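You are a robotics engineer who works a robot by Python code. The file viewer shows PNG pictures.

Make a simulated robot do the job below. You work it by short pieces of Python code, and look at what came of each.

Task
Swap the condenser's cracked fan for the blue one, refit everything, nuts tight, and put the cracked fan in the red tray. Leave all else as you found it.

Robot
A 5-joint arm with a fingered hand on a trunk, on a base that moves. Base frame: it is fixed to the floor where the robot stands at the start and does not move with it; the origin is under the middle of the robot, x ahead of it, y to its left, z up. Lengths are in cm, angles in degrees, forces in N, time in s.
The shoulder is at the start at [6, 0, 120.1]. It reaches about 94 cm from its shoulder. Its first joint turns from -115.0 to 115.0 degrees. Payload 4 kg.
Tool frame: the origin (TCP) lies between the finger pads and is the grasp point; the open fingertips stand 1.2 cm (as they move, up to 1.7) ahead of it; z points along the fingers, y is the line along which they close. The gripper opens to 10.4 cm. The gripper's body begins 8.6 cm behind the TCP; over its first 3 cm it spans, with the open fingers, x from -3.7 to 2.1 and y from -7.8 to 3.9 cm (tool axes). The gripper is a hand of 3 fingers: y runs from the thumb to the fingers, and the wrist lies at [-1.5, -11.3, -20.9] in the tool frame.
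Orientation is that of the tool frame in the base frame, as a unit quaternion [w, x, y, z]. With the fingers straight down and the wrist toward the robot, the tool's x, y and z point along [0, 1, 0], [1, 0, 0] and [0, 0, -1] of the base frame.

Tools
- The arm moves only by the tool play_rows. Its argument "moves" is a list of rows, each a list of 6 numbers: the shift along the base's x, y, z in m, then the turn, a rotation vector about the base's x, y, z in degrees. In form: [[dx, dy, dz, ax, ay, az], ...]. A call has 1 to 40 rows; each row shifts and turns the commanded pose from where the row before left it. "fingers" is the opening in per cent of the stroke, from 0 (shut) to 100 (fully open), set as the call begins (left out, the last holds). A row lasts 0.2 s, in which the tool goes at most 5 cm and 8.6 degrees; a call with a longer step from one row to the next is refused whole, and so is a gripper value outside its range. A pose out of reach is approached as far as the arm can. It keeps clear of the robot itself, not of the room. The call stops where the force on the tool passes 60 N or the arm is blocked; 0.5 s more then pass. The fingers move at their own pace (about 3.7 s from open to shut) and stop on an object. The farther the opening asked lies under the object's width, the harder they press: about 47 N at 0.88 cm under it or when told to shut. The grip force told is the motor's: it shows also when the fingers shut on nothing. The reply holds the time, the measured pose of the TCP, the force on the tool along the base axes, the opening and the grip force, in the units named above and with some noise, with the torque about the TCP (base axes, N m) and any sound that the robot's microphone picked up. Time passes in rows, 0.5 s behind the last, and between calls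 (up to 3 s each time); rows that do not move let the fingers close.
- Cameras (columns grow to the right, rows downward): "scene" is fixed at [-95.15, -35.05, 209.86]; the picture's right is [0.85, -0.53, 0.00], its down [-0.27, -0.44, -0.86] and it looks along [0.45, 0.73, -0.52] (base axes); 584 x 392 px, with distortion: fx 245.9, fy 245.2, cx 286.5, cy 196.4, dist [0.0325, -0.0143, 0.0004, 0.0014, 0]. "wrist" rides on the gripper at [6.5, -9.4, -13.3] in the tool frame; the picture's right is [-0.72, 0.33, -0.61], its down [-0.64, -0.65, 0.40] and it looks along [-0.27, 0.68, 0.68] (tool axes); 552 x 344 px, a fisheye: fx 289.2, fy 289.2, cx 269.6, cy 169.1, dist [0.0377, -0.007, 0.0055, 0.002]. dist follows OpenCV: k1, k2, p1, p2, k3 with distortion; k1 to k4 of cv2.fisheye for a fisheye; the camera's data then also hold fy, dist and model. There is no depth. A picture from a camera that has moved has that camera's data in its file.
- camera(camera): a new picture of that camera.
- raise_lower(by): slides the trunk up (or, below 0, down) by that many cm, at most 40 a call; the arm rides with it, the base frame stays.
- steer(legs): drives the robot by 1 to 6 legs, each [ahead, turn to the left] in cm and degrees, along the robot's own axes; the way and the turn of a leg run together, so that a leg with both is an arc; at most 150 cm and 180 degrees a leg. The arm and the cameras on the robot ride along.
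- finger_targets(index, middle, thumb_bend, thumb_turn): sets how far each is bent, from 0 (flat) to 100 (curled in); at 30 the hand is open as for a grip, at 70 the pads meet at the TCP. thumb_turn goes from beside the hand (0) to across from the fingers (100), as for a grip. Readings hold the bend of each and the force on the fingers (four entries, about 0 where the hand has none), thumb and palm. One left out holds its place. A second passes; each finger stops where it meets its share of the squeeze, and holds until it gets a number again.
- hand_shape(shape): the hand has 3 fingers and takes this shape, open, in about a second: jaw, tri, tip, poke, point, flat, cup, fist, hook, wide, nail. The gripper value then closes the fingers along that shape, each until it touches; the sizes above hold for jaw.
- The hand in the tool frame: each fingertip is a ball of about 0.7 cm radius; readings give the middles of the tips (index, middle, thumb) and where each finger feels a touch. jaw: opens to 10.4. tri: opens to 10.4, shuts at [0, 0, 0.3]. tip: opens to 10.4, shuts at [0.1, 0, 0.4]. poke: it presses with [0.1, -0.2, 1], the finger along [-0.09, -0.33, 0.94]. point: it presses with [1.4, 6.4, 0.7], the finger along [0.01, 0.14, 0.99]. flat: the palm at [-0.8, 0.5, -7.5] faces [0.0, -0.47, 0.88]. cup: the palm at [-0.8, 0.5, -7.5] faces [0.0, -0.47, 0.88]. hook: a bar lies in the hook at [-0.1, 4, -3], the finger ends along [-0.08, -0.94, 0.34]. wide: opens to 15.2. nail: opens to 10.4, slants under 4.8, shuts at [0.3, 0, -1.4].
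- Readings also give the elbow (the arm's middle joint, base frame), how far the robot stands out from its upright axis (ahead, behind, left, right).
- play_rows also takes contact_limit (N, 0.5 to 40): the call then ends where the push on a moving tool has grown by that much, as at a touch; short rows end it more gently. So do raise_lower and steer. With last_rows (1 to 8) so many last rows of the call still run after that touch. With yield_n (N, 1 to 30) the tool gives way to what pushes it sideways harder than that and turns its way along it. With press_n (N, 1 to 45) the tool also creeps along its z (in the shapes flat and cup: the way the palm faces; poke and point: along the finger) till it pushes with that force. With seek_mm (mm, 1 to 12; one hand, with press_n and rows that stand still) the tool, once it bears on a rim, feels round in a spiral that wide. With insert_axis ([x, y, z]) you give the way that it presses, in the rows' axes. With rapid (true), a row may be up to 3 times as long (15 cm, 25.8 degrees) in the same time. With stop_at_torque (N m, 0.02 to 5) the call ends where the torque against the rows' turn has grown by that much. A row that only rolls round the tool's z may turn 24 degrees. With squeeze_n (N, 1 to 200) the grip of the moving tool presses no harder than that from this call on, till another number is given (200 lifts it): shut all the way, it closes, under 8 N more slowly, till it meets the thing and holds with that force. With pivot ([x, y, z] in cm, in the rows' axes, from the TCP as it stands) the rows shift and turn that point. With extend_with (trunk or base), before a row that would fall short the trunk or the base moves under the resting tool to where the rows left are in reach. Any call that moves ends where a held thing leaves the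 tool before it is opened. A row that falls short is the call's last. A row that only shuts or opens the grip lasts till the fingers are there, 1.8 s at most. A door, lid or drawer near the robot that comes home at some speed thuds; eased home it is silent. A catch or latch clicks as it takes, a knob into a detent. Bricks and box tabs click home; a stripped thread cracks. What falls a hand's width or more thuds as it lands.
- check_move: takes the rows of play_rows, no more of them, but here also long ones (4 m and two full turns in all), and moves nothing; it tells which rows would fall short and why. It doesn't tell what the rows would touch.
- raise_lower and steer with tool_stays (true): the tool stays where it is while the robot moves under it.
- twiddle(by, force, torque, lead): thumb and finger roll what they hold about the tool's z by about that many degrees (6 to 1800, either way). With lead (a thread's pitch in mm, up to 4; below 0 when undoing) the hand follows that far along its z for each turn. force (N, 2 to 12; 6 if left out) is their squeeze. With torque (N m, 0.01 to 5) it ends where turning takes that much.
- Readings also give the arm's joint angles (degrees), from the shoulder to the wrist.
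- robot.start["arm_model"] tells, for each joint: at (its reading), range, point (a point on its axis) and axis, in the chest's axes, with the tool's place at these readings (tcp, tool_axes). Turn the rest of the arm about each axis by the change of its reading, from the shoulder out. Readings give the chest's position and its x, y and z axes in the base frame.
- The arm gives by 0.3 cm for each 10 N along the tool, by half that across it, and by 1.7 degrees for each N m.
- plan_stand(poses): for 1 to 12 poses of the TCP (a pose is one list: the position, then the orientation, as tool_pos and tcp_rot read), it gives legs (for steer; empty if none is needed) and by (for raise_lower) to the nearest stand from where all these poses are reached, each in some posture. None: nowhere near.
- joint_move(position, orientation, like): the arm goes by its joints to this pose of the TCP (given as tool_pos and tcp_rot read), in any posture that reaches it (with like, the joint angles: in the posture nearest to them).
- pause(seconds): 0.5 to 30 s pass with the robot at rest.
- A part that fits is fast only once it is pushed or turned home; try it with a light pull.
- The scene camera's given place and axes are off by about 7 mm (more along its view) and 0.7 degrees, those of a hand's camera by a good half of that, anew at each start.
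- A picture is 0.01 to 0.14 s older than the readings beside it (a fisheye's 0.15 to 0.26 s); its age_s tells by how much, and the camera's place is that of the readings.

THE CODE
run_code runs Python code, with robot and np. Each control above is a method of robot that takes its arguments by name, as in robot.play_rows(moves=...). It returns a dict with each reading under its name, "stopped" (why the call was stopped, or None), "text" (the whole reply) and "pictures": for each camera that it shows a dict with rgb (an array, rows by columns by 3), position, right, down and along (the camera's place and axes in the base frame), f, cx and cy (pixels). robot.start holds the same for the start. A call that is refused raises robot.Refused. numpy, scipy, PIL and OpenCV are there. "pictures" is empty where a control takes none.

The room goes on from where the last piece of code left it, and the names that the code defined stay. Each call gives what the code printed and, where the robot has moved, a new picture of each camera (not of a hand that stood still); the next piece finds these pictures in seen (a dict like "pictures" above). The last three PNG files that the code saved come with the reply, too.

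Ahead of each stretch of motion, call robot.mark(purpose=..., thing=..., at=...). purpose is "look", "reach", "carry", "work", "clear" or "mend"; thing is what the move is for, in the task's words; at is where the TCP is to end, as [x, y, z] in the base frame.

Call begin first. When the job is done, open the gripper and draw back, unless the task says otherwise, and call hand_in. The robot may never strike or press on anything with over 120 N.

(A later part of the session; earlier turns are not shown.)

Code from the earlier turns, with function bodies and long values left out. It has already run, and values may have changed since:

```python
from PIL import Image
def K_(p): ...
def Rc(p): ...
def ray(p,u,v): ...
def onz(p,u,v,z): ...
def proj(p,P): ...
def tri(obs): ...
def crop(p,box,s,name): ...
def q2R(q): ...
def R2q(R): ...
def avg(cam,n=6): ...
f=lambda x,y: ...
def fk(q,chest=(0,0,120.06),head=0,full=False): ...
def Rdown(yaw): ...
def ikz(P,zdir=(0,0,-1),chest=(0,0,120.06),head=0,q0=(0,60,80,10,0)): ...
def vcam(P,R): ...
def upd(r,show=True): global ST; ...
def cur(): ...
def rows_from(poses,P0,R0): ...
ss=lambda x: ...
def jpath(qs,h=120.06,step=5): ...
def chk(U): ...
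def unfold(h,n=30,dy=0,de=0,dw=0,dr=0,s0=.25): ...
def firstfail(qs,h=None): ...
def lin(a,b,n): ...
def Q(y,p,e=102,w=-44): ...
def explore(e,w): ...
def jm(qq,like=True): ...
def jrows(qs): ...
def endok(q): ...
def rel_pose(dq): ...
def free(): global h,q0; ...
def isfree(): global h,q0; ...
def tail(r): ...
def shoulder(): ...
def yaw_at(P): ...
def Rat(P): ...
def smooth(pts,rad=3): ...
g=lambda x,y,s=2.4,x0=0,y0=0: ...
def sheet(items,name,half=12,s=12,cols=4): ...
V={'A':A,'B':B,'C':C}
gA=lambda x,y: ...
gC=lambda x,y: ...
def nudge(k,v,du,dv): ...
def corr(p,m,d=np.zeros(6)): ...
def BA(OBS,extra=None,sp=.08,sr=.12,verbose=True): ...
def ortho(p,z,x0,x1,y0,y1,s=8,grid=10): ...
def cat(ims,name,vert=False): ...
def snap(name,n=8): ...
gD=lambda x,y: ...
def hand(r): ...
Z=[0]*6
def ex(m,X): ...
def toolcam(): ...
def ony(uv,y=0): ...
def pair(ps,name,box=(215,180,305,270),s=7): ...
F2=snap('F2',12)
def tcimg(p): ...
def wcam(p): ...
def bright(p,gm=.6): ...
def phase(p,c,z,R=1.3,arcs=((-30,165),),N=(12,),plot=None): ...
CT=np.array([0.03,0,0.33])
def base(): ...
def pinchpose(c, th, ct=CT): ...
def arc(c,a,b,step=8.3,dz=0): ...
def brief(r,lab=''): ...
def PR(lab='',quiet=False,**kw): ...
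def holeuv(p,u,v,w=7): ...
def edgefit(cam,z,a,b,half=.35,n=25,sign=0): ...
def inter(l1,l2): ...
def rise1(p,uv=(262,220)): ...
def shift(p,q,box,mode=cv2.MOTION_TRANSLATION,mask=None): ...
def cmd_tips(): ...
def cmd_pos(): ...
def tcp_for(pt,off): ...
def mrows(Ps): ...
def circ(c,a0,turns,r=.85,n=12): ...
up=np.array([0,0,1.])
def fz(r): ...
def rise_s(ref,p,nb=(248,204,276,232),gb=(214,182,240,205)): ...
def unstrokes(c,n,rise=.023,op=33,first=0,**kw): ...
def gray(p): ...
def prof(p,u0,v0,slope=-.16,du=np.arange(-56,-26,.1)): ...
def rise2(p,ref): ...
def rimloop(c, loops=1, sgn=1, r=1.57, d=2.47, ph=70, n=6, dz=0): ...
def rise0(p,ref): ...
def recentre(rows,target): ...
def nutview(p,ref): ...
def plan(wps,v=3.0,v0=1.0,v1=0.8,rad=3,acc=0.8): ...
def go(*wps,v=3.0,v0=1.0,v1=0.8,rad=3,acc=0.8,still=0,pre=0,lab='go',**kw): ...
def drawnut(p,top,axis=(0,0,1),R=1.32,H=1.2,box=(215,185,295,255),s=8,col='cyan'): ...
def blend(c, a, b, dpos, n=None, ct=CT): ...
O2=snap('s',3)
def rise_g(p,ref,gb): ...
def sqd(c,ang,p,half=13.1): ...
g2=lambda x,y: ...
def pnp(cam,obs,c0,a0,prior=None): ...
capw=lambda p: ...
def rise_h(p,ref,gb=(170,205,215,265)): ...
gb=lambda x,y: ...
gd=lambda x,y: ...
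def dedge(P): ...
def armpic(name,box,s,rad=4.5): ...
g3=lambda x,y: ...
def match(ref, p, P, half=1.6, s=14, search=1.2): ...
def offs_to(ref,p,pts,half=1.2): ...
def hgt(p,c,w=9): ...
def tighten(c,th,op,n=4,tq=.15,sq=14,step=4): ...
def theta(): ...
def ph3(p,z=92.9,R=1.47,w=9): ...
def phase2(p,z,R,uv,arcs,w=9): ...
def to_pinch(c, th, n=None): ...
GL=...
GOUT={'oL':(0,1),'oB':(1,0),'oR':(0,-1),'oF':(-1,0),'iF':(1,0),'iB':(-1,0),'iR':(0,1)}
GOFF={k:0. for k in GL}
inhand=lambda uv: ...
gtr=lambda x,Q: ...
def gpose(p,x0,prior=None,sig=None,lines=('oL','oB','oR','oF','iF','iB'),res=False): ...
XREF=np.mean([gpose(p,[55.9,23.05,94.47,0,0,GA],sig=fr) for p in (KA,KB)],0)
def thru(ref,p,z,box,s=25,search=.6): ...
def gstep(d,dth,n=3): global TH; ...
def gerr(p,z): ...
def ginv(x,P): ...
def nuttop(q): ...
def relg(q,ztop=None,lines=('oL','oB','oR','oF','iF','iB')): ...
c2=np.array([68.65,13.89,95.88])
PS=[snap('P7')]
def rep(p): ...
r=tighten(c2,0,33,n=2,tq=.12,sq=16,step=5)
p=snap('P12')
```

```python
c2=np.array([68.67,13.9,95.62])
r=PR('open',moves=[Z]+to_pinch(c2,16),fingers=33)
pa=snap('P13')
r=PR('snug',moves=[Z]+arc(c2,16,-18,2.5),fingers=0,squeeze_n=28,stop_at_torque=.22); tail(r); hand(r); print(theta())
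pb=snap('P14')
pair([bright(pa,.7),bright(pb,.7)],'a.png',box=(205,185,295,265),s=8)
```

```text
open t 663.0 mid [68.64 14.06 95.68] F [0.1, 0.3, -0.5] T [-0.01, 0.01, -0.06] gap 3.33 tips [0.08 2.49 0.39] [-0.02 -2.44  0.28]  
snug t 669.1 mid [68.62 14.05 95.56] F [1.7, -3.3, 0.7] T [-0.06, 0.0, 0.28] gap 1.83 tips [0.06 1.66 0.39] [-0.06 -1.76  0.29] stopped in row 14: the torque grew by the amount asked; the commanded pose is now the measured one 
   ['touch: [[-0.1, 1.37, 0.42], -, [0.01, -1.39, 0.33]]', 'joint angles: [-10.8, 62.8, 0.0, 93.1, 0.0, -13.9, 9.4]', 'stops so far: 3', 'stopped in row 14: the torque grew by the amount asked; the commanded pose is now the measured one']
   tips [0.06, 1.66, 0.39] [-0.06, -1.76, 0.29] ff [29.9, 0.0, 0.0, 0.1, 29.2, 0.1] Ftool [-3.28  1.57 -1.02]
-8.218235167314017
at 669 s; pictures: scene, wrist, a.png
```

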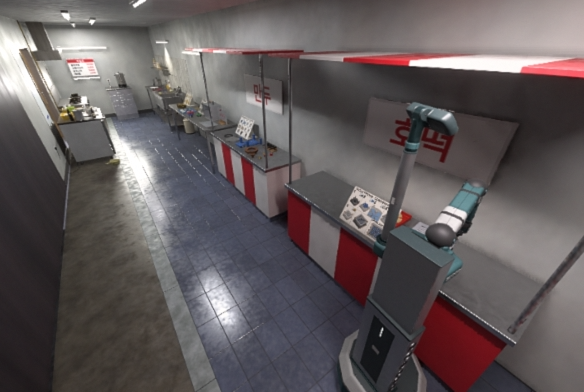

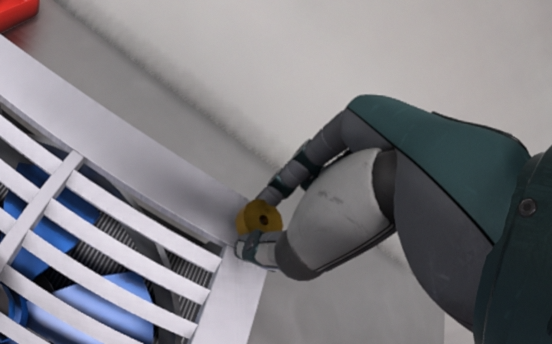

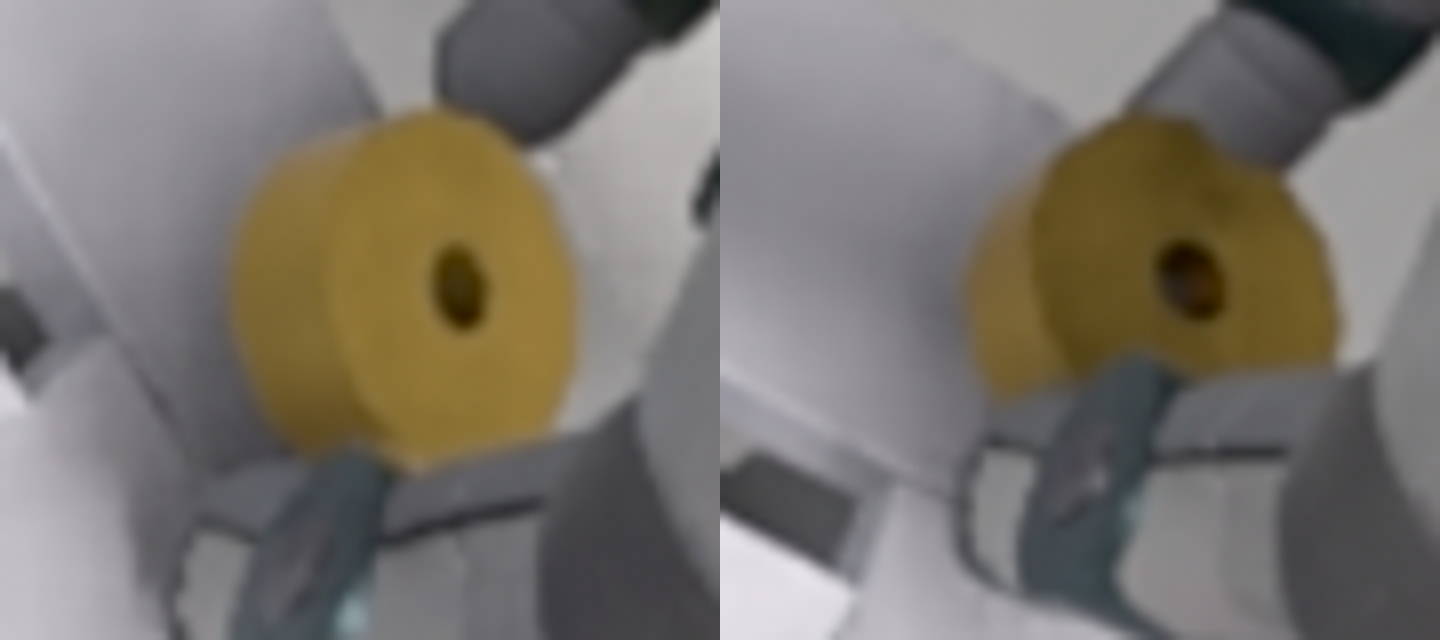

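```python
robot.mark(purpose='clear',thing='grille nut',at=[68.65,13.9,98.5])
r=PR('open',moves=[Z]*2,fingers=39); hand(r)
pc=snap('P15')
r=PR('up',moves=to_pinch(c2+[0,0,2.5],0,n=3))
T=tcp_for([39.45,3.21,85.3],CT)
robot.mark(purpose='reach',thing='second grille nut',at=[T[0],T[1],83.25])
P=cmd_pos()
r=go([P[0],P[1],102],[40,3.5,101],T,v=3.5,v0=1.2,v1=.6,rad=4,still=1)
p=snap('P16'); N1=onz(wcam(p),*holeuv(p,240,230),83.5); print(N1,p['tcp'],cmd_pos())
cat([drawnut(p,N1,box=(205,185,295,265)),Image.fromarray(bright(pc,.7)['rgb']).crop((205,185,295,265)).resize((720,640),Image.BICUBIC)],'a.png')
```

```text
open t 670.6 mid [68.62 14.02 95.56] F [0.47, -0.76, 0.66] T [-0.02, -0.02, -0.03] gap 4.18 tips [-0.06  2.83  0.35] [ 0.1  -2.95  0.32]  
   tips [-0.06, 2.83, 0.35] [0.1, -2.95, 0.32] ff [0.0, 0.0, 0.0, 0.1, 0.0, 0.1] Ftool [-0.71  0.45 -0.73]
up t 671.7 mid [68.56 13.73 98.22] F [0.2, 0.3, 0.3] T [0.01, -0.02, -0.03] gap 4.18 tips [-0.06  2.83  0.35] [-0.02 -2.87  0.32]  
go t 674.0 mid [ 42.98   4.45 100.41] F [0.1, -0.2, -0.1] T [-0.01, 0.02, 0.02] gap 4.18 tips [-0.06  2.83  0.35] [-0.02 -2.87  0.32]  SHORT
   ['joint angles: [-3.8, 43.9, 0.0, 146.8, 0.0, -48.6, -0.5]', 'out of reach, approached as far as the arm can: row 10 (row 10: joint 3 at its end (1 is at the shoulder); short by 2.0 cm and 1.0 degrees)', 'stops so far: 3']
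[52.56 -0.61 83.5 ] [ 42.99   4.49 100.74] [ 43.23   4.64 100.86]
at 674 s; pictures: scene, wrist, a.png
```

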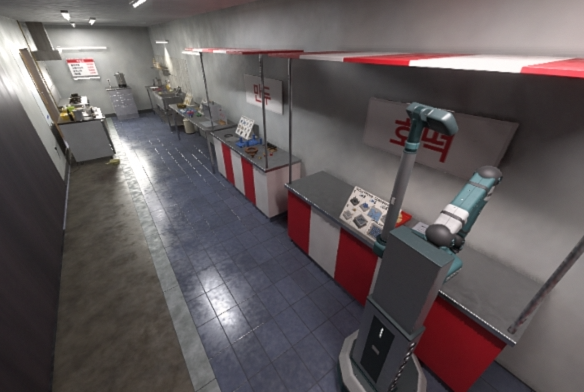

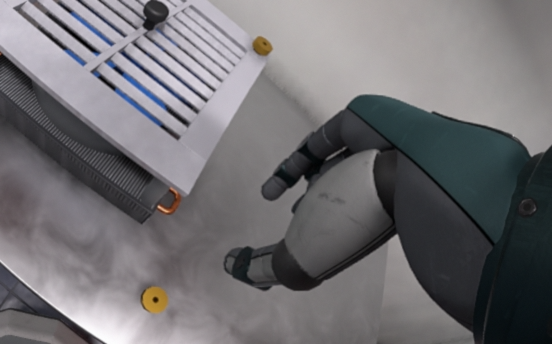

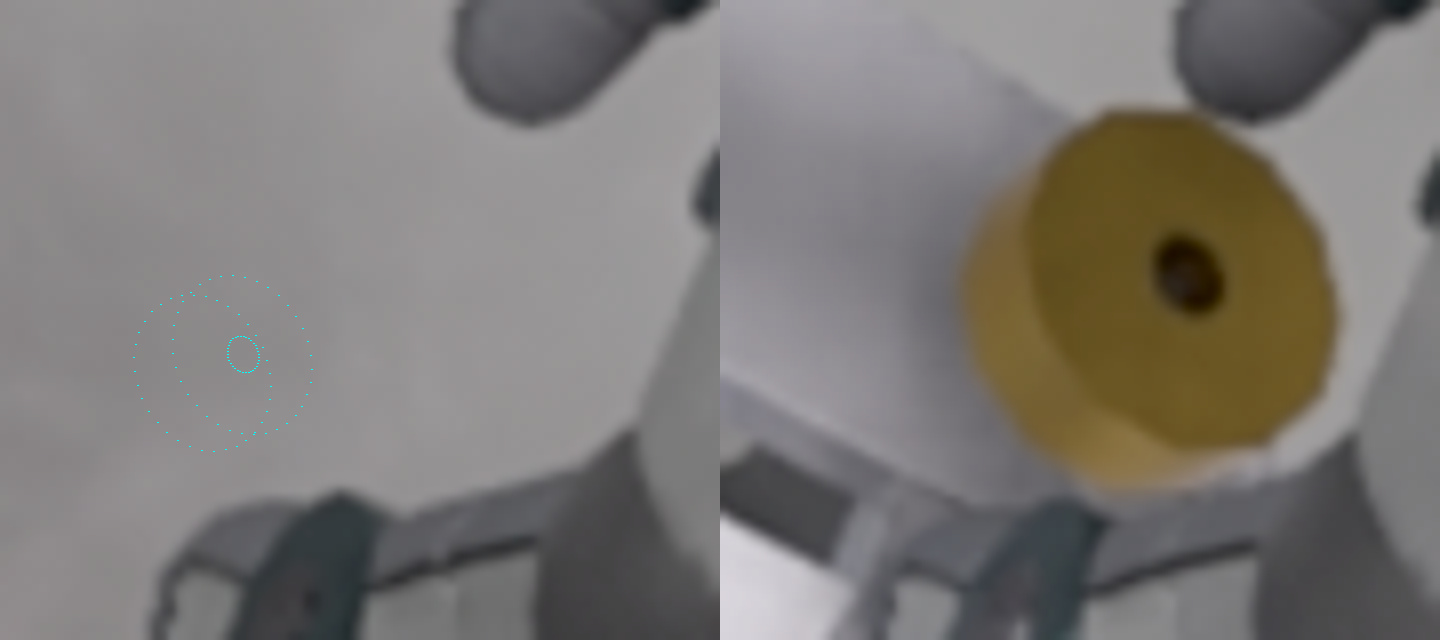

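```python
print(onz(wcam(V['P16']),*holeuv(V['P16'],155.5,299,5),83.5))
M=plan([[42,3.6,96.5],[T[0],T[1],89],T],v=3,v0=1.5,v1=.6,rad=3)
print(robot.check_move(moves=M)['text'][:900]); print(robot.check_move(moves=[Z])['text'][:700]); print(T)
```

```text
[39.39  2.9  83.5 ]
every row is in reach
fingertips at the last pose, as now bent (base frame): [[42.2, 3.2, 85.3], [39.0, 2.3, 90.3], [36.6, 3.1, 85.3]]
every row is in reach
fingertips at the last pose, as now bent (base frame): [[46.0, 4.8, 100.5], [42.8, 3.7, 105.6], [40.4, 4.5, 100.5]]
[39.45  3.18 85.63]
at 674 s; pictures: scene, wrist
```

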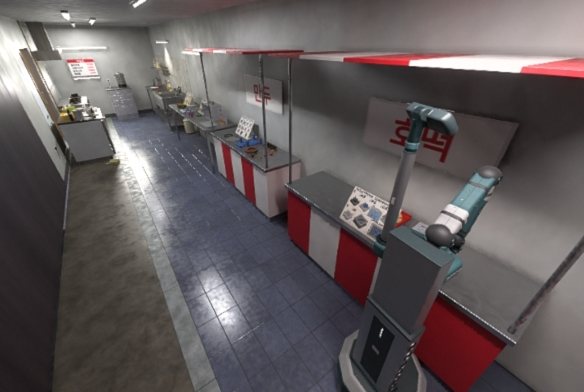

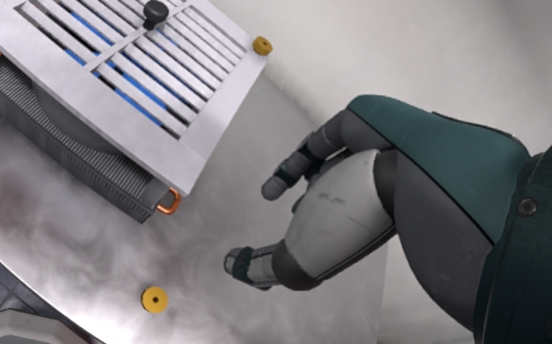

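```python
r=PR('go',moves=M+[Z]); tail(r)
p=snap('P17'); N1=onz(wcam(p),*holeuv(p,240,230),83.5); print(N1,p['tcp'],cmd_pos(),p['R'].apply([0,0,1]).round(3).tolist(),theta())
drawnut(p,N1,box=(205,185,295,265)).save('a.png')
```

```text
go t 675.9 mid [39.5   3.01 85.26] F [-0.5, -0.9, -0.3] T [0.0, -0.04, 0.02] gap 4.18 tips [-0.06  2.83  0.35] [-0.02 -2.87  0.32]  
   ['joint angles: [-1.3, 76.8, 0.0, 132.5, 0.0, -66.8, -0.4]', 'stops so far: 3']
[39.64  3.28 83.5 ] [39.52  3.05 85.59] [39.44  3.17 85.63] [0.006, -0.003, -1.0] 0.07358326067959109
at 676 s; pictures: scene, wrist, a.png
```

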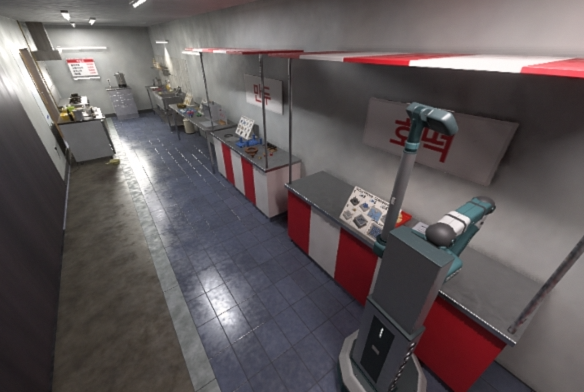

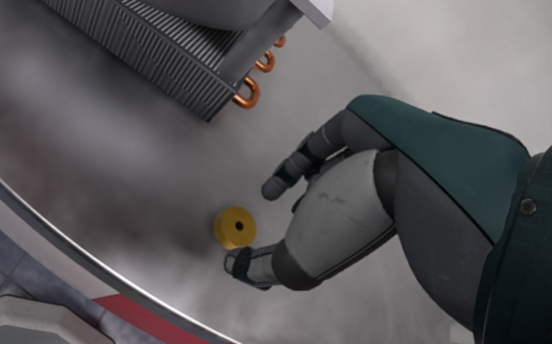

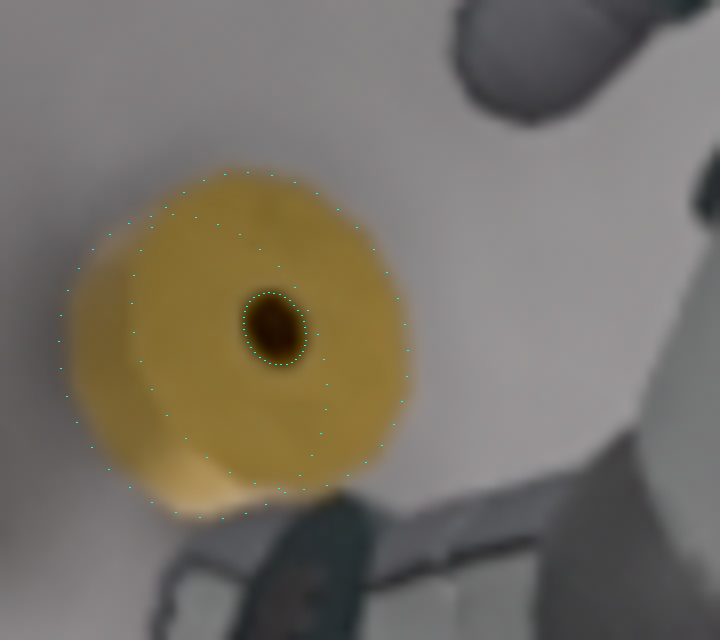

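```python
T=tcp_for([39.6,3.33,82.9],CT)
r=go(T,v=1.2,v0=.8,v1=.5)
r=PR('pinch',moves=[Z]*3,fingers=0,squeeze_n=12); hand(r)
p=snap('P18'); print(holeuv(p,262,220))
top=onz(wcam(p),*holeuv(p,262,220),83.5); NT=p['R'].inv().apply(top-p['tcp']); print(top,NT,p['tcp'])
pair([V['P1'],p],'a.png')
T=tcp_for([43.0,32.68,99.2],NT); P=cmd_pos()
M=plan([[P[0],P[1],91],[41.5,3.8,98],[43,10,99],[T[0],T[1]-3,100.3],T],v=3.5,v0=.8,v1=.6,rad=4)
print(robot.check_move(moves=M)['text'][:500],T)
```

```text
go t 676.9 mid [39.38  3.13 82.85] F [-0.7, -0.4, 0.4] T [-0.02, 0.0, 0.0] gap 4.18 tips [-0.06  2.83  0.35] [-0.02 -2.87  0.32]  
   ['joint angles: [-1.6, 80.9, 0.0, 128.7, 0.0, -67.0, -0.6]', 'stops so far: 3']
pinch t 679.0 mid [39.24  3.21 82.91] F [0.28, -0.05, 0.28] T [-0.02, -0.05, 0.0] gap 2.1 tips [0.   1.58 0.38] [ 0.01 -1.98  0.17]  
   tips [0.0, 1.58, 0.38] [0.01, -1.98, 0.17] ff [10.2, 0.0, 0.1, 0.1, 10.3, 0.0] Ftool [-0.06  0.28 -0.28]
(np.float64(261.60747684575193), np.float64(219.34861203056815))
[39.32  3.31 83.5 ] [ 0.11 -0.11 -0.31] [39.44  3.21 83.19]
every row is in reach
fingertips at the last pose, as now bent (base frame): [[44.3, 33.7, 98.5], [43.4, 31.8, 104.5], [41.7, 31.4, 98.6]] [43.15 32.67 98.89]
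at 679 s; pictures: scene, wrist, a.png
```

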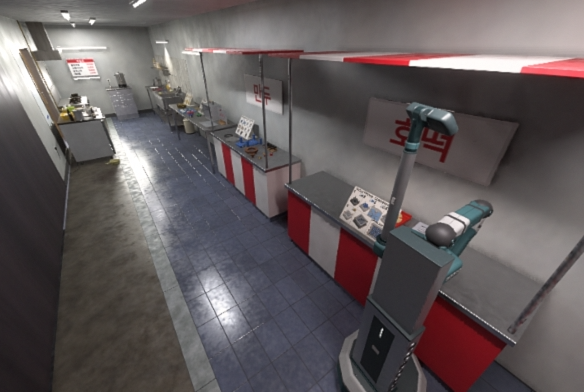

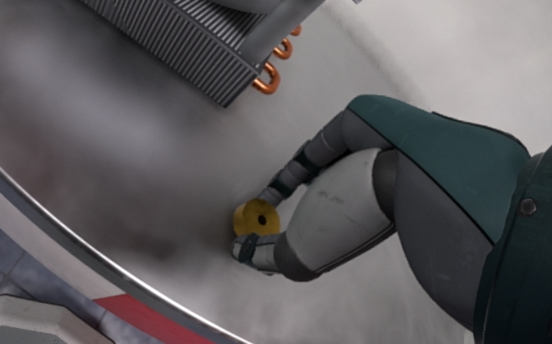

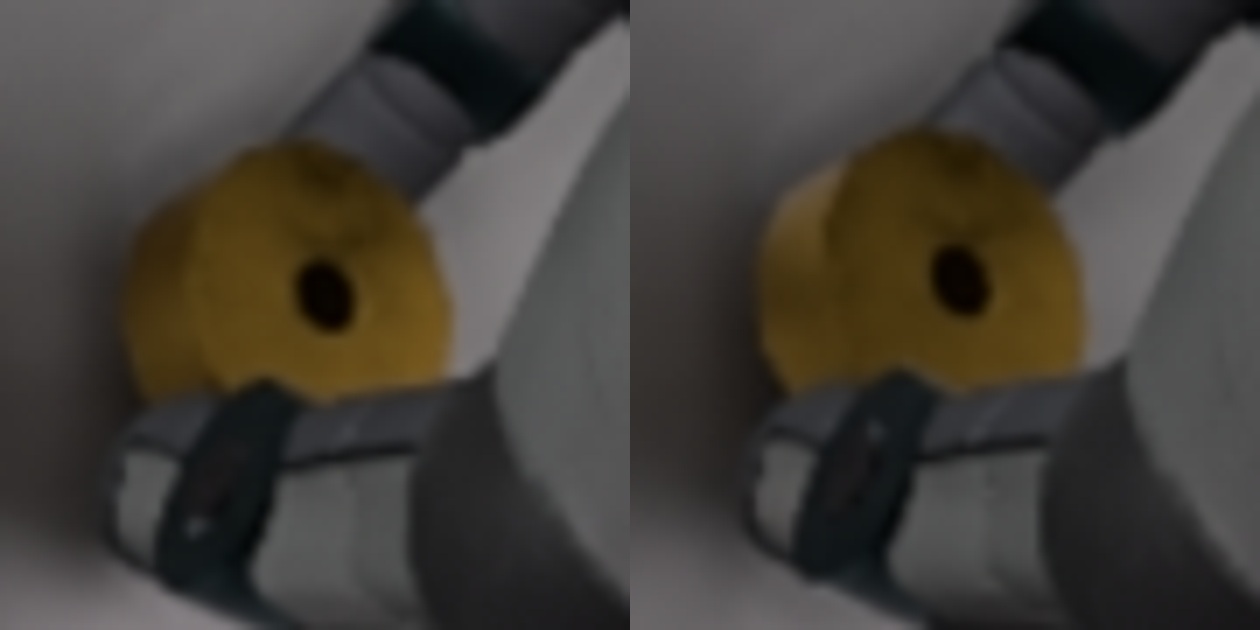

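```python
robot.mark(purpose='carry',thing='second grille nut',at=[T[0],T[1],96.2])
r=PR('carry',moves=M+[Z]); tail(r); hand(r)
p=snap('P19'); print(holeuv(p,262,220),p['tcp'],nuttop(p))
pair([bright(V['L0'],.7),bright(p,.7)],'a.png',box=(205,185,295,265),s=8)
cat([drawnut(q,(43.03,32.66,95.7),R=.3,H=1.02,box=(205,215,245,255),s=16) for q in (V['L0'],p)],'b.png')
print(match(V['L0'],p,(43.03,32.66,95.2),half=.6,search=.6), nuttop(V['L0']))
```

```text
carry t 682.7 mid [43.06 32.35 98.58] F [-0.1, 0.0, -0.5] T [-0.02, 0.03, 0.0] gap 2.1 tips [0.   1.58 0.38] [ 0.01 -1.98  0.17]  
   ['touch: [[0.06, 1.24, 0.47], -, [-0.14, -1.41, 0.33]]', 'joint angles: [-40.8, 48.9, 0.0, 125.3, 0.0, -31.8, -0.6]', 'stops so far: 3']
   tips [0.0, 1.58, 0.38] [0.01, -1.98, 0.17] ff [10.1, 0.1, 0.1, 0.0, 10.2, 0.0] Ftool [ 0.07 -0.08  0.5 ]
(np.float64(261.4379123295705), np.float64(219.89253775106295)) [43.21 32.48 98.86] [42.97 32.45 99.24]
(array([-0.01, -0.04]), 0.769) [43.24 32.61 99.24]
at 683 s; pictures: scene, wrist, a.png, b.png
```

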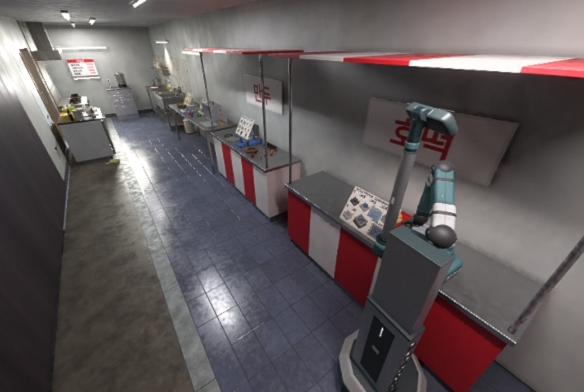

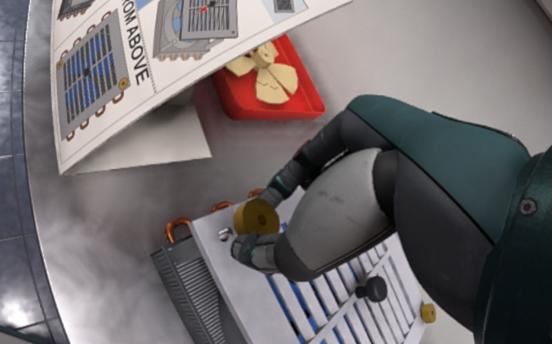

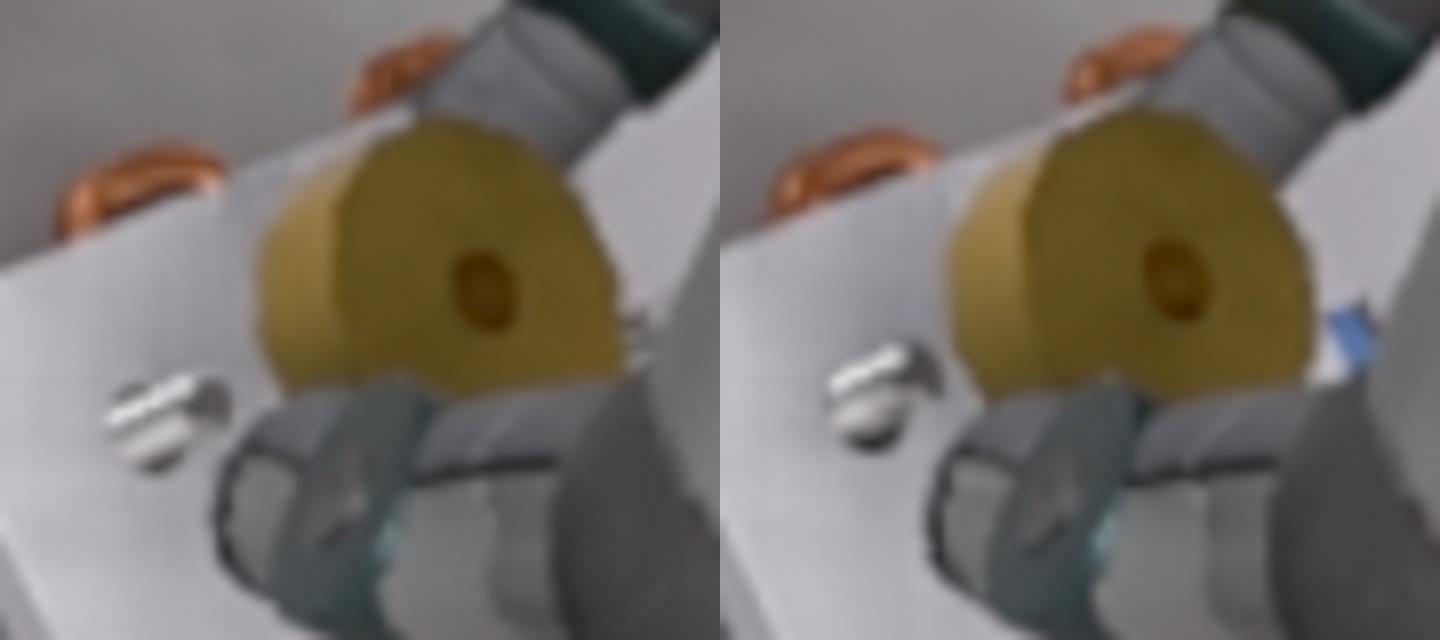

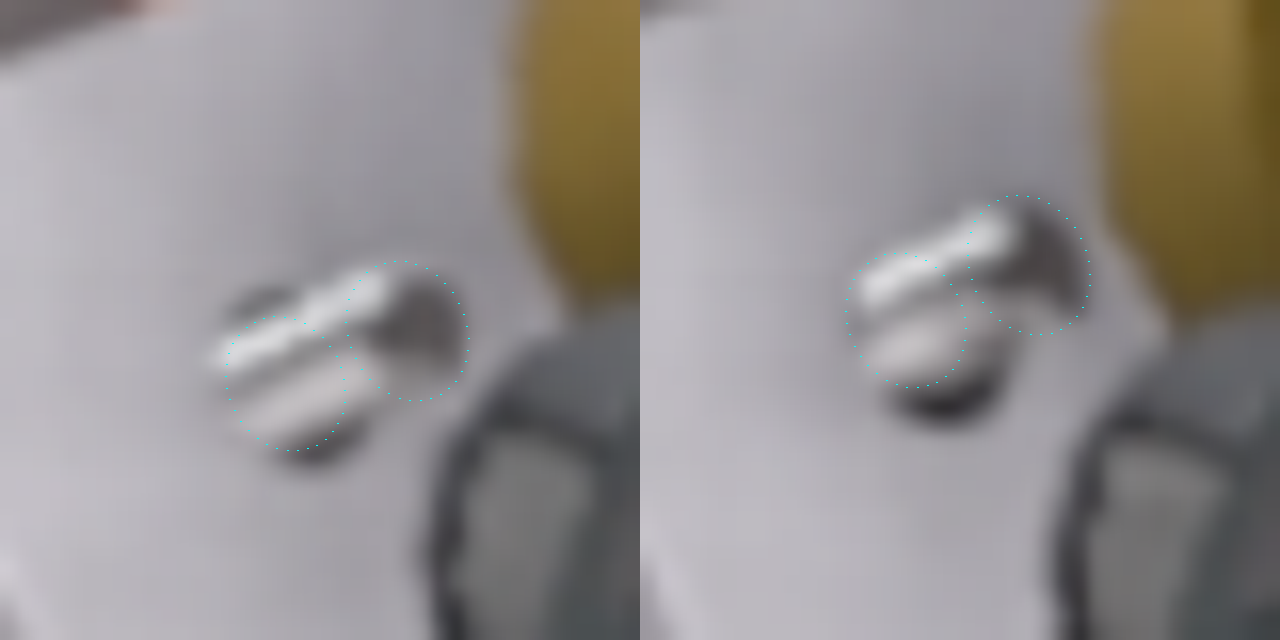

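```python
P=cmd_pos()
r=go(P+[.04,.14,-1.7],v=.9,v0=.6,v1=.4,still=1)
p=snap('P20')
GL['oL2']=[(-12.7,13),(-9.5,13)]; GOFF['oL2']=GOFF['oL']; GOUT['oL2']=GOUT['oL']
GL['oF2']=[(-13,4),(-13,12.7)]; GOFF['oF2']=GOFF['oF']; GOUT['oF2']=GOUT['oF']
def nearfit(q):
    return gpose(q,XREF,sig=np.array([.5,.5,.005,.02,.02,.5]),lines=('oL2','oF2'),res=True)
for n in ('L0','P19','P20'):
    q=V[n]; x,info=nearfit(q); print(n,x,info,'nut',ginv(x,nuttop(q)),'stud',ginv(x,[43.03,32.65,95.7]),q['tcp'])
for n in ('F1','F2'):
    q=V[n] if 'R' in V[n] else globals()[n]
    try:
        x,info=nearfit(q); print(n,x,info,'nut',ginv(x,onz(wcam(q),*holeuv(q,262,220),96.19)))
    except Exception as e: print(n,e)
pair([bright(V['P19'],.7),bright(p,.7)],'a.png',box=(175,185,295,285),s=6)
```

```text
go t 683.7 mid [42.92 32.46 96.93] F [0.9, 0.5, -1.1] T [0.02, 0.04, 0.0] gap 2.1 tips [0.   1.58 0.38] [ 0.01 -1.98  0.17]  
   ['touch: [[0.02, 1.15, 0.33], -, [-0.12, -1.32, 0.32]]', 'joint angles: [-40.9, 51.9, 0.0, 123.8, 0.0, -33.4, -0.4]', 'stops so far: 3']
L0 [55.66 23.28 94.44  0.1  -0.04  8.85] {'oL2': (6, -0.0), 'oF2': (16, 0.0)} nut [-10.83  11.15   4.78] stud [-11.04  11.21   1.25] [43.18 32.75 98.95]
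P19 [55.68 23.15 94.44  0.1  -0.04  8.81] {'oL2': (6, 0.0), 'oF2': (16, -0.0)} nut [-11.14  11.14   4.78] stud [-11.04  11.32   1.24] [43.21 32.48 98.86]
P20 [55.8  23.03 94.44  0.1  -0.04  8.85] {'oL2': (4, 0.0), 'oF2': (13, -0.0)} nut [-11.36  11.43   3.16] stud [-11.14  11.48   1.24] [43.07 32.58 97.21]
F1 [55.96 23.43 94.44  0.1  -0.04  8.95] {'oL2': (2, 0.0), 'oF2': (9, -0.0)} nut [-11.4   11.22   1.74]
F2 [55.93 23.41 94.44  0.1  -0.04  8.84] {'oL2': (2, 0.0), 'oF2': (8, -0.0)} nut [-11.32  11.23   1.74]
at 684 s; pictures: scene, wrist, a.png
```

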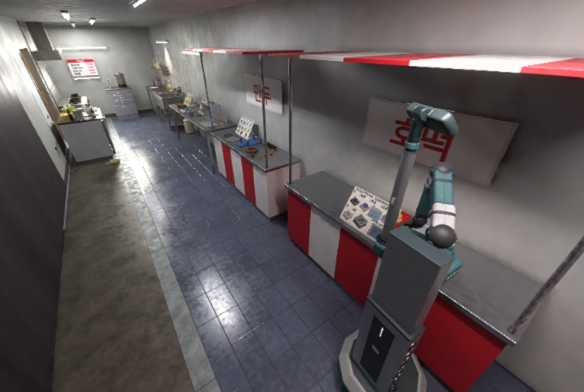

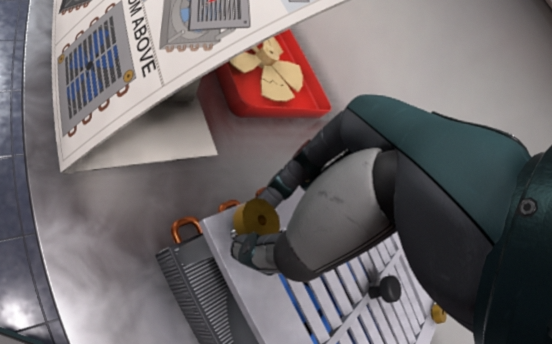

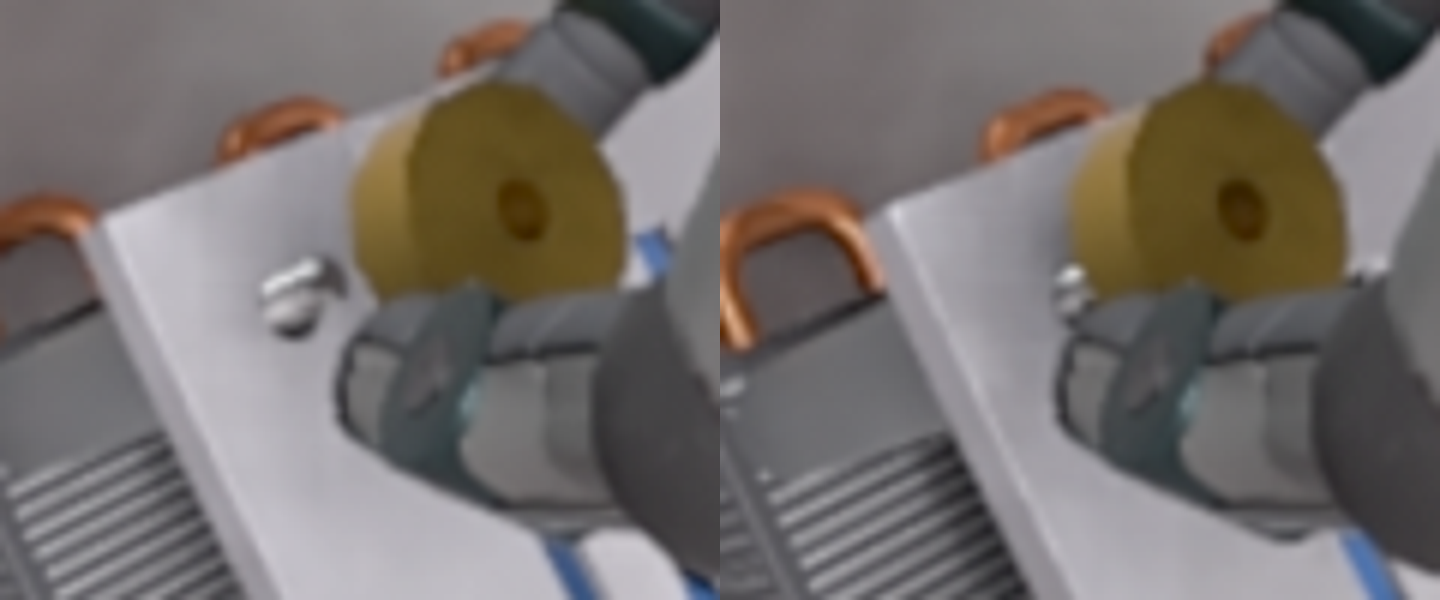

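```python
K=onz(wcam(V['P19']),175+103/6-.5,185+218/6-.5,94.68); print(K)
ims=[]
for n in ('P19','P20','L0','F2'):
    q=V[n] if 'R' in V[n] else globals()[n]
    o,cc=match(V['P19'],q,K+[.35,-.35,0],half=.7,search=.6)
    t=nuttop(q) if n!='F2' else onz(wcam(q),*holeuv(q,262,220),96.19)
    print(n,o,cc,'nut in P19 frame',t[:2]-o,t[2])
    ims.append(ortho(wcam(bright(q,.7)),94.68,K[0]-1.5,K[0]+4,K[1]-4,K[1]+1.5,s=64,grid=1))
cat(ims,'a.png')
```

```text
[41.12 34.02 94.68]
P19 [-0.01 -0.01] 0.999 nut in P19 frame [42.97 32.46] 99.23743365404609
P20 [-0.33 -0.19] 0.917 nut in P19 frame [43.14 32.75] 97.61393896901595
L0 [-0.04  0.14] 0.98 nut in P19 frame [43.29 32.48] 99.23931680805217
F2 [-0.22  0.21] 0.898 nut in P19 frame [43.24 32.56] 96.19
at 684 s; pictures: a.png
```

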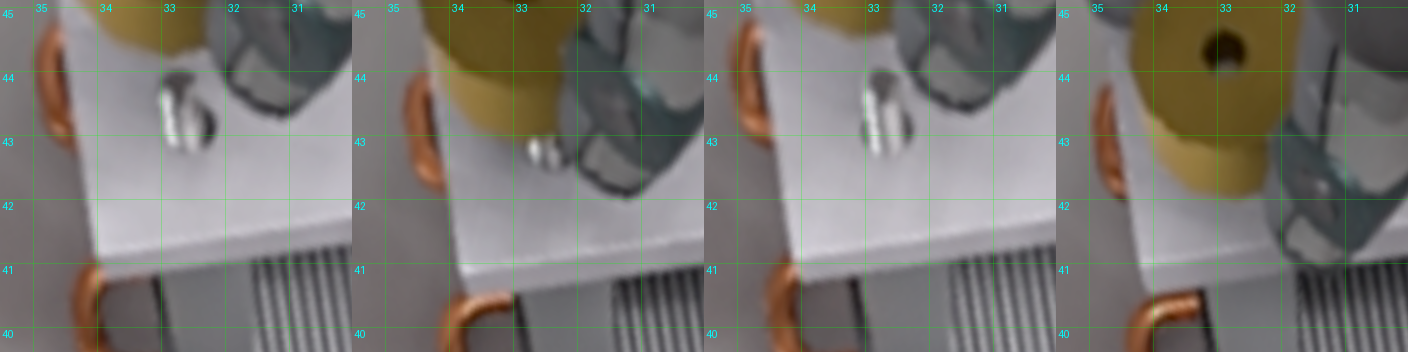

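```python
P=cmd_pos(); P1=P+[0,-.1,-.12]
r=PR('down',moves=mrows([P,P1]+[P1-up*.15*k for k in range(1,10)]),contact_limit=3.5); hand(r)
p=snap('P21'); o,cc=match(V['P20'],p,K+[.1,-.55,0],half=.7,search=.6); t=nuttop(p); print(p['tcp'],cmd_pos(),t,o,cc,t[:2]-o+[.27,.19])
pair([bright(V['P20'],.7),bright(p,.7)],'a.png',box=(175,185,295,285),s=6)
```

```text
down t 686.3 mid [43.14 32.51 95.84] F [0.3, -0.2, 1.9] T [-0.02, 0.02, 0.02] gap 2.1 tips [0.   1.58 0.38] [ 0.01 -1.98  0.17] stopped in row 10: the force on the tool changed by as much as was asked; the commanded pose now lies on the row's line, as far along as the tool got 
   tips [0.0, 1.58, 0.38] [0.01, -1.98, 0.17] ff [10.9, 0.0, 0.0, 0.0, 11.0, 0.0] Ftool [-0.36  0.12 -1.9 ]
[43.29 32.63 96.12] [43.18 32.73 96.13] [43.05 32.6  96.58] [0.28 0.17] 0.938 [43.04 32.61]
at 686 s; pictures: scene, wrist, a.png
```

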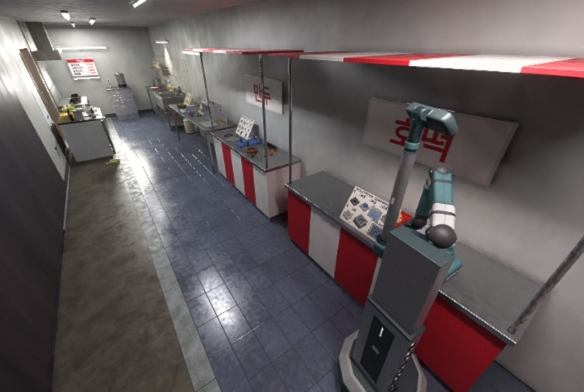

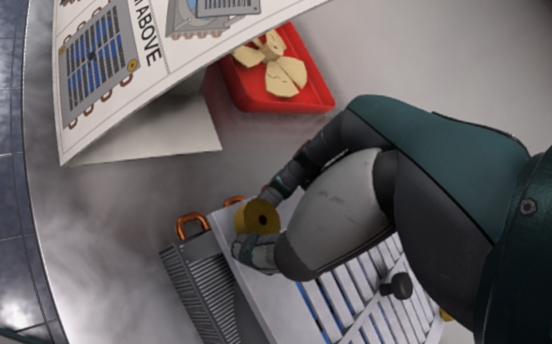

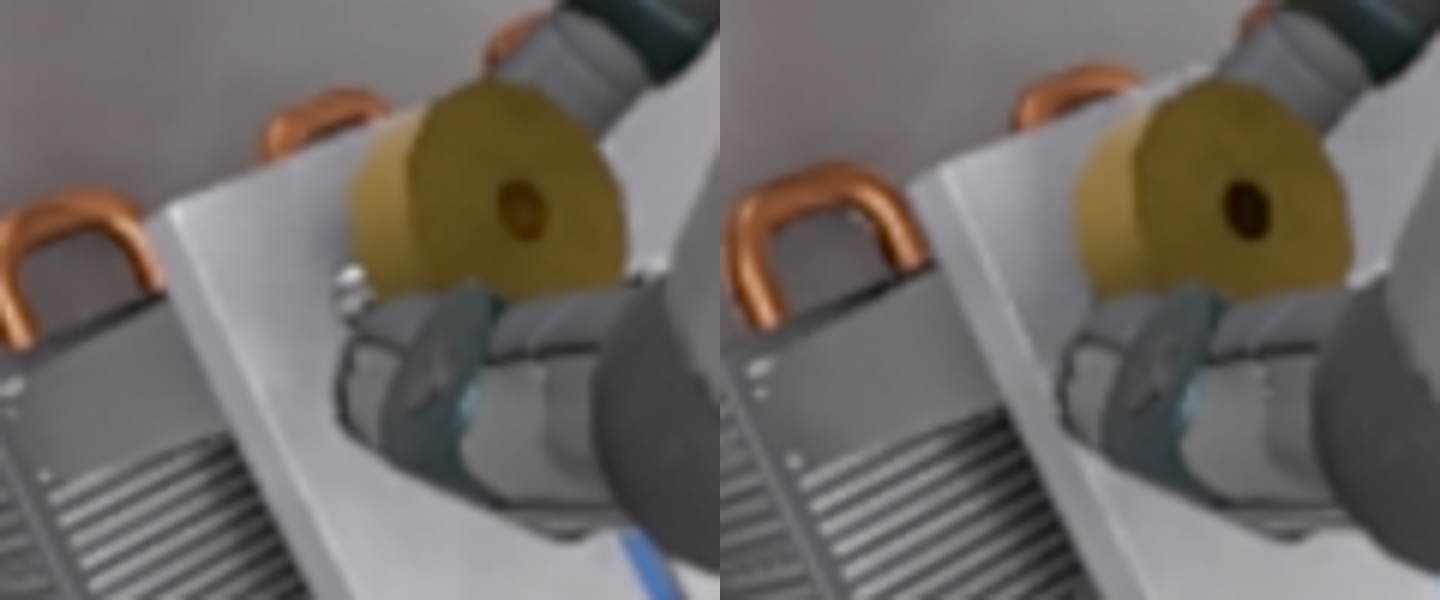

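```python
c=np.array([43.05,32.62,95.86])
robot.mark(purpose='work',thing='second grille nut',at=[43.05,32.62,96.0])
ctm=np.array([.02,-.2,.28]); P=cmd_pos()
M=mrows([P,P+[0,0,-.15]])+blend(c,0,-35,[0,0,-.05],ct=ctm)+[Z]
print(robot.check_move(moves=M)['text'][:200])
r=PR('start',moves=M); hand(r); tail(r)
r=PR('pull',moves=[[0,0,.0018,0,0,0]]*2+[Z]*2); hand(r)
p=snap('P22'); print(p['tcp'])
pair([bright(V['P21'],.7),bright(p,.7)],'a.png',box=(205,185,295,265),s=8)
```

```text
every row is in reach
fingertips at the last pose, as now bent (base frame): [[44.8, 32.8, 95.6], [43.3, 28.9, 100.7], [41.3, 32.4, 95.6]]
start t 688.2 mid [42.97 32.46 95.72] F [-0.1, 2.3, 3.6] T [-0.02, 0.01, 0.04] gap 2.11 tips [-0.05  1.73  0.41] [ 0.01 -1.98  0.17]  
   tips [-0.05, 1.73, 0.41] [0.01, -1.98, 0.17] ff [10.7, 0.1, 0.1, 0.0, 10.6, 0.0] Ftool [ 3.73  0.14 -2.08]
   ['touch: [[0.08, 1.17, 0.41], -, [-0.09, -1.44, 0.31]]', 'joint angles: [-38.1, 59.0, 0.0, 127.0, 0.0, -51.7, 41.5]', 'stops so far: 3']
pull t 689.0 mid [43.01 32.57 95.86] F [-0.63, 1.03, -1.19] T [-0.02, -0.05, 0.05] gap 2.1 tips [0.01 1.65 0.36] [ 0.01 -1.98  0.17]  
   tips [0.01, 1.65, 0.36] [0.01, -1.98, 0.17] ff [9.9, 0.1, 0.0, 0.0, 10.4, 0.0] Ftool [ 0.39 -0.54  1.56]
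[43.18 32.45 96.09]
at 689 s; pictures: scene, wrist, a.png
```

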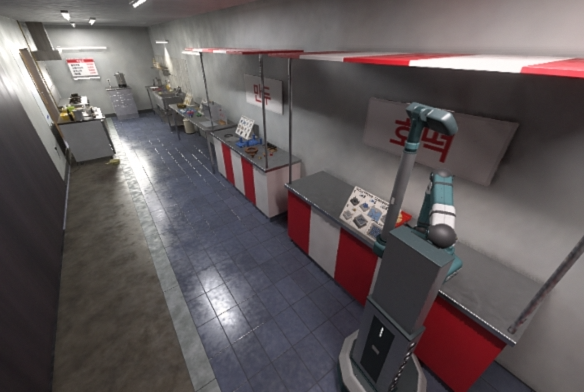

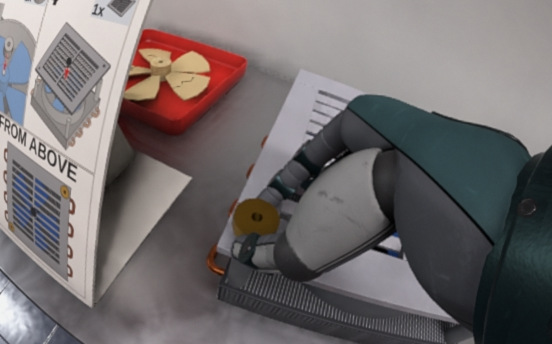

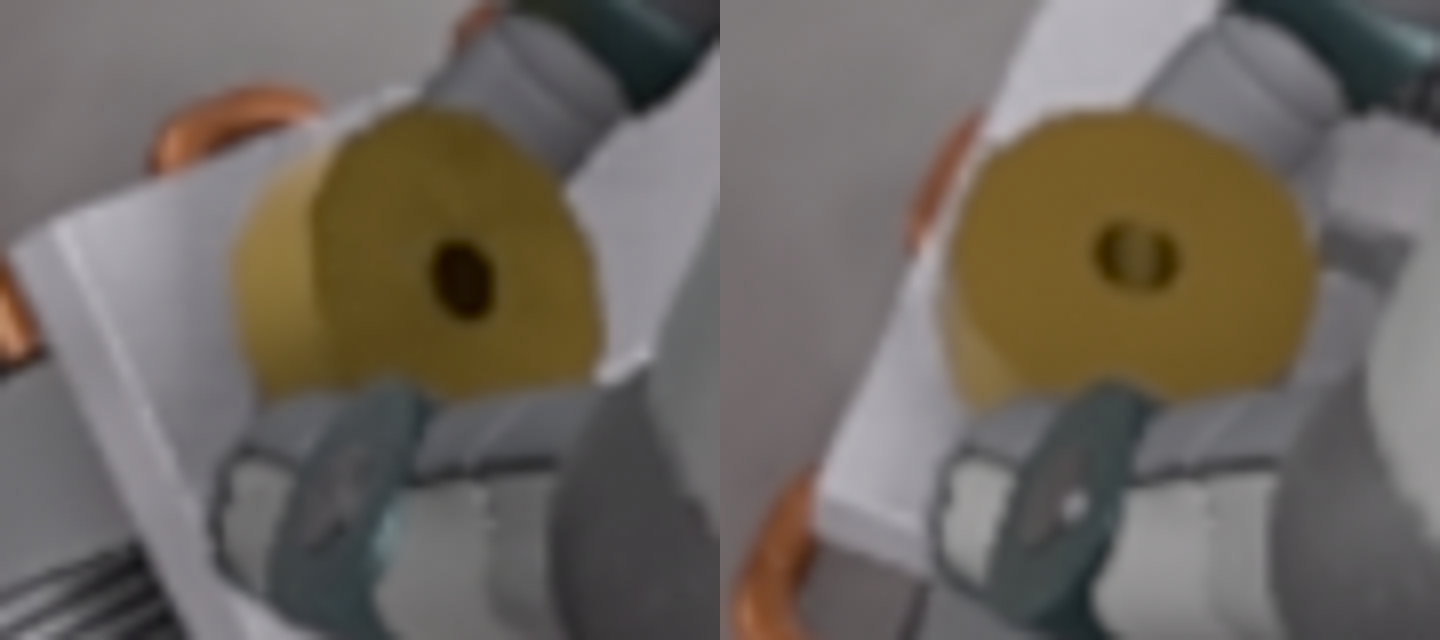

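```python
r=PR('pull',moves=[[0,0,.002,0,0,0]]+[Z]*2); hand(r)
if fz(r)<-2.2:
    c=np.array([43.05,32.63,95.88])
    r=PR('open',moves=[Z]+to_pinch(c,0),fingers=33)
    PN=[snap('P23')]; print('   rise',rise0(PN[-1],F2),hgt(PN[-1],c))
    for zc in (95.85,95.76):
        c[2]=zc
        r=PR('roll',moves=recentre(rimloop(c,2,sgn=-1,r=1.52),tcp_for(c,CT)),fingers=33); tail(r)
        PN.append(snap('P24')); print('   rise',rise0(PN[-1],F2),hgt(PN[-1],c))
        if r['stopped']: break
    pair([bright(q,.7) for q in PN+[F2]],'a.png',box=(205,185,295,265),s=4)
```

```text
pull t 689.7 mid [43.06 32.54 95.96] F [-1.84, 1.08, -6.06] T [-0.02, -0.04, -0.04] gap 2.04 tips [0.01 1.65 0.36] [-0.13 -1.91  0.25]  
   tips [0.01, 1.65, 0.36] [-0.13, -1.91, 0.25] ff [9.0, 0.0, 0.0, 0.0, 10.4, 0.0] Ftool [-1.78 -1.77  5.92]
open t 693.2 mid [43.12 32.54 95.86] F [1.0, -0.4, 0.3] T [0.04, 0.0, 0.03] gap 3.53 tips [-0.04  2.42  0.4 ] [ 0.04 -2.5   0.31]  
   rise (0.951, array([-1.43, -0.29]), 0.189) [43.05 32.63 96.43]
roll t 701.5 mid [43.02 32.55 95.94] F [-0.8, -0.2, 0.0] T [0.02, 0.03, -0.01] gap 3.36 tips [-0.04  2.42  0.4 ] [ 0.04 -2.5   0.31]  
   ['joint angles: [-40.9, 53.4, 0.0, 123.5, 0.0, -34.6, -0.2]', 'stops so far: 3']
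   rise (0.96, array([ 0.01, -0.57]), 0.63) [43.05 32.61 96.52]
roll t 709.8 mid [43.14 32.71 95.87] F [-0.6, -0.3, -0.7] T [0.02, 0.02, 0.0] gap 3.24 tips [-0.04  2.42  0.4 ] [-0.01 -2.32  0.23]  
   ['joint angles: [-40.9, 53.8, 0.0, 123.0, 0.0, -34.4, -0.2]', 'stops so far: 3']
   rise (0.938, array([0.76, 1.21]), 0.047) [43.05 32.59 96.44]
at 710 s; pictures: scene, wrist, a.png
```

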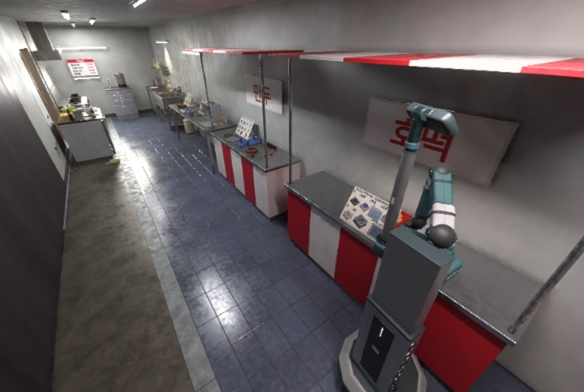

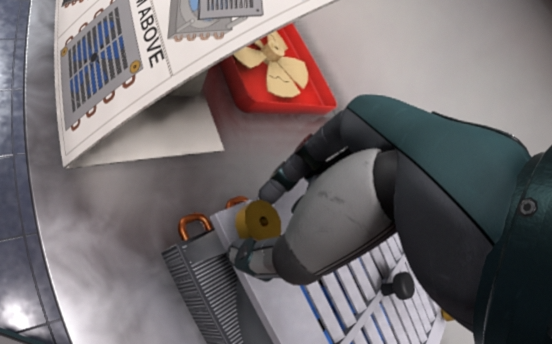

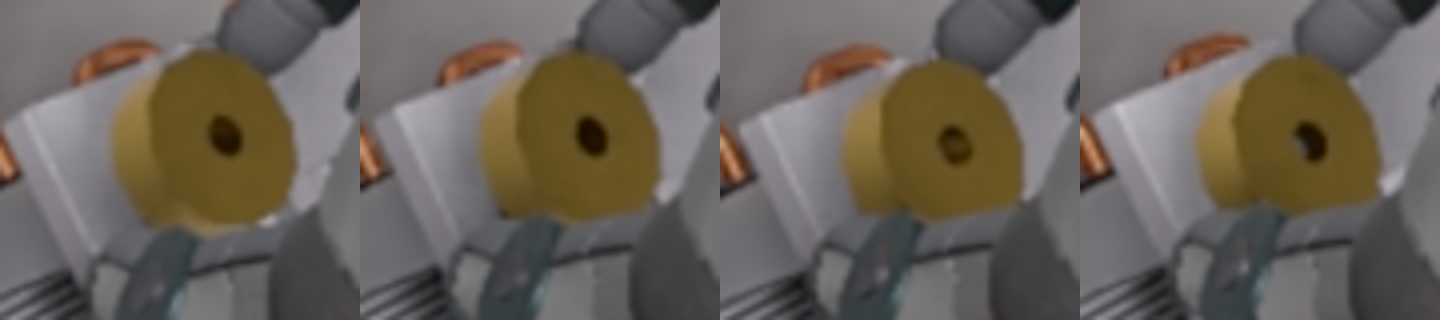

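```python
def riseN(q):
    o,cc=match(PN[0],q,K+[.2,-.4,0],half=.6,search=.6)
    cc2,s=shift(PN[0],q,(242,200,278,234)); uv=np.array(holeuv(PN[0],261,219))+s
    oo,d=ray(wcam(q),*uv); t=(np.array([43.05,32.63])+o-oo[:2])@d[:2]/(d[:2]@d[:2]); return (oo+t*d)[2].round(3),cc,round(cc2,2)
c[2]=95.68
r=PR('roll',moves=recentre(rimloop(c,2,sgn=-1,r=1.5),tcp_for(c,CT)),fingers=33); tail(r)
PN.append(snap('P24'))
for q in PN+[F2]: print(riseN(q))
pair([bright(q,.7) for q in PN[1:]+[F2]],'a.png',box=(240,200,280,240),s=9)
```

```text
roll t 718.1 mid [43.03 32.51 95.84] F [0.4, 0.2, -0.8] T [0.03, 0.03, 0.03] gap 3.51 tips [-0.04  2.42  0.4 ] [ 0.03 -2.61  0.31]  
   ['joint angles: [-40.8, 53.8, 0.0, 123.1, 0.0, -34.8, -0.3]', 'stops so far: 3']
(np.float64(96.442), 0.998, 1.0)
(np.float64(96.324), 0.962, 0.96)
(np.float64(96.257), 0.975, 0.82)
(np.float64(96.134), 0.979, 0.94)
(np.float64(96.185), 0.967, 0.9)
at 718 s; pictures: scene, wrist, a.png
```

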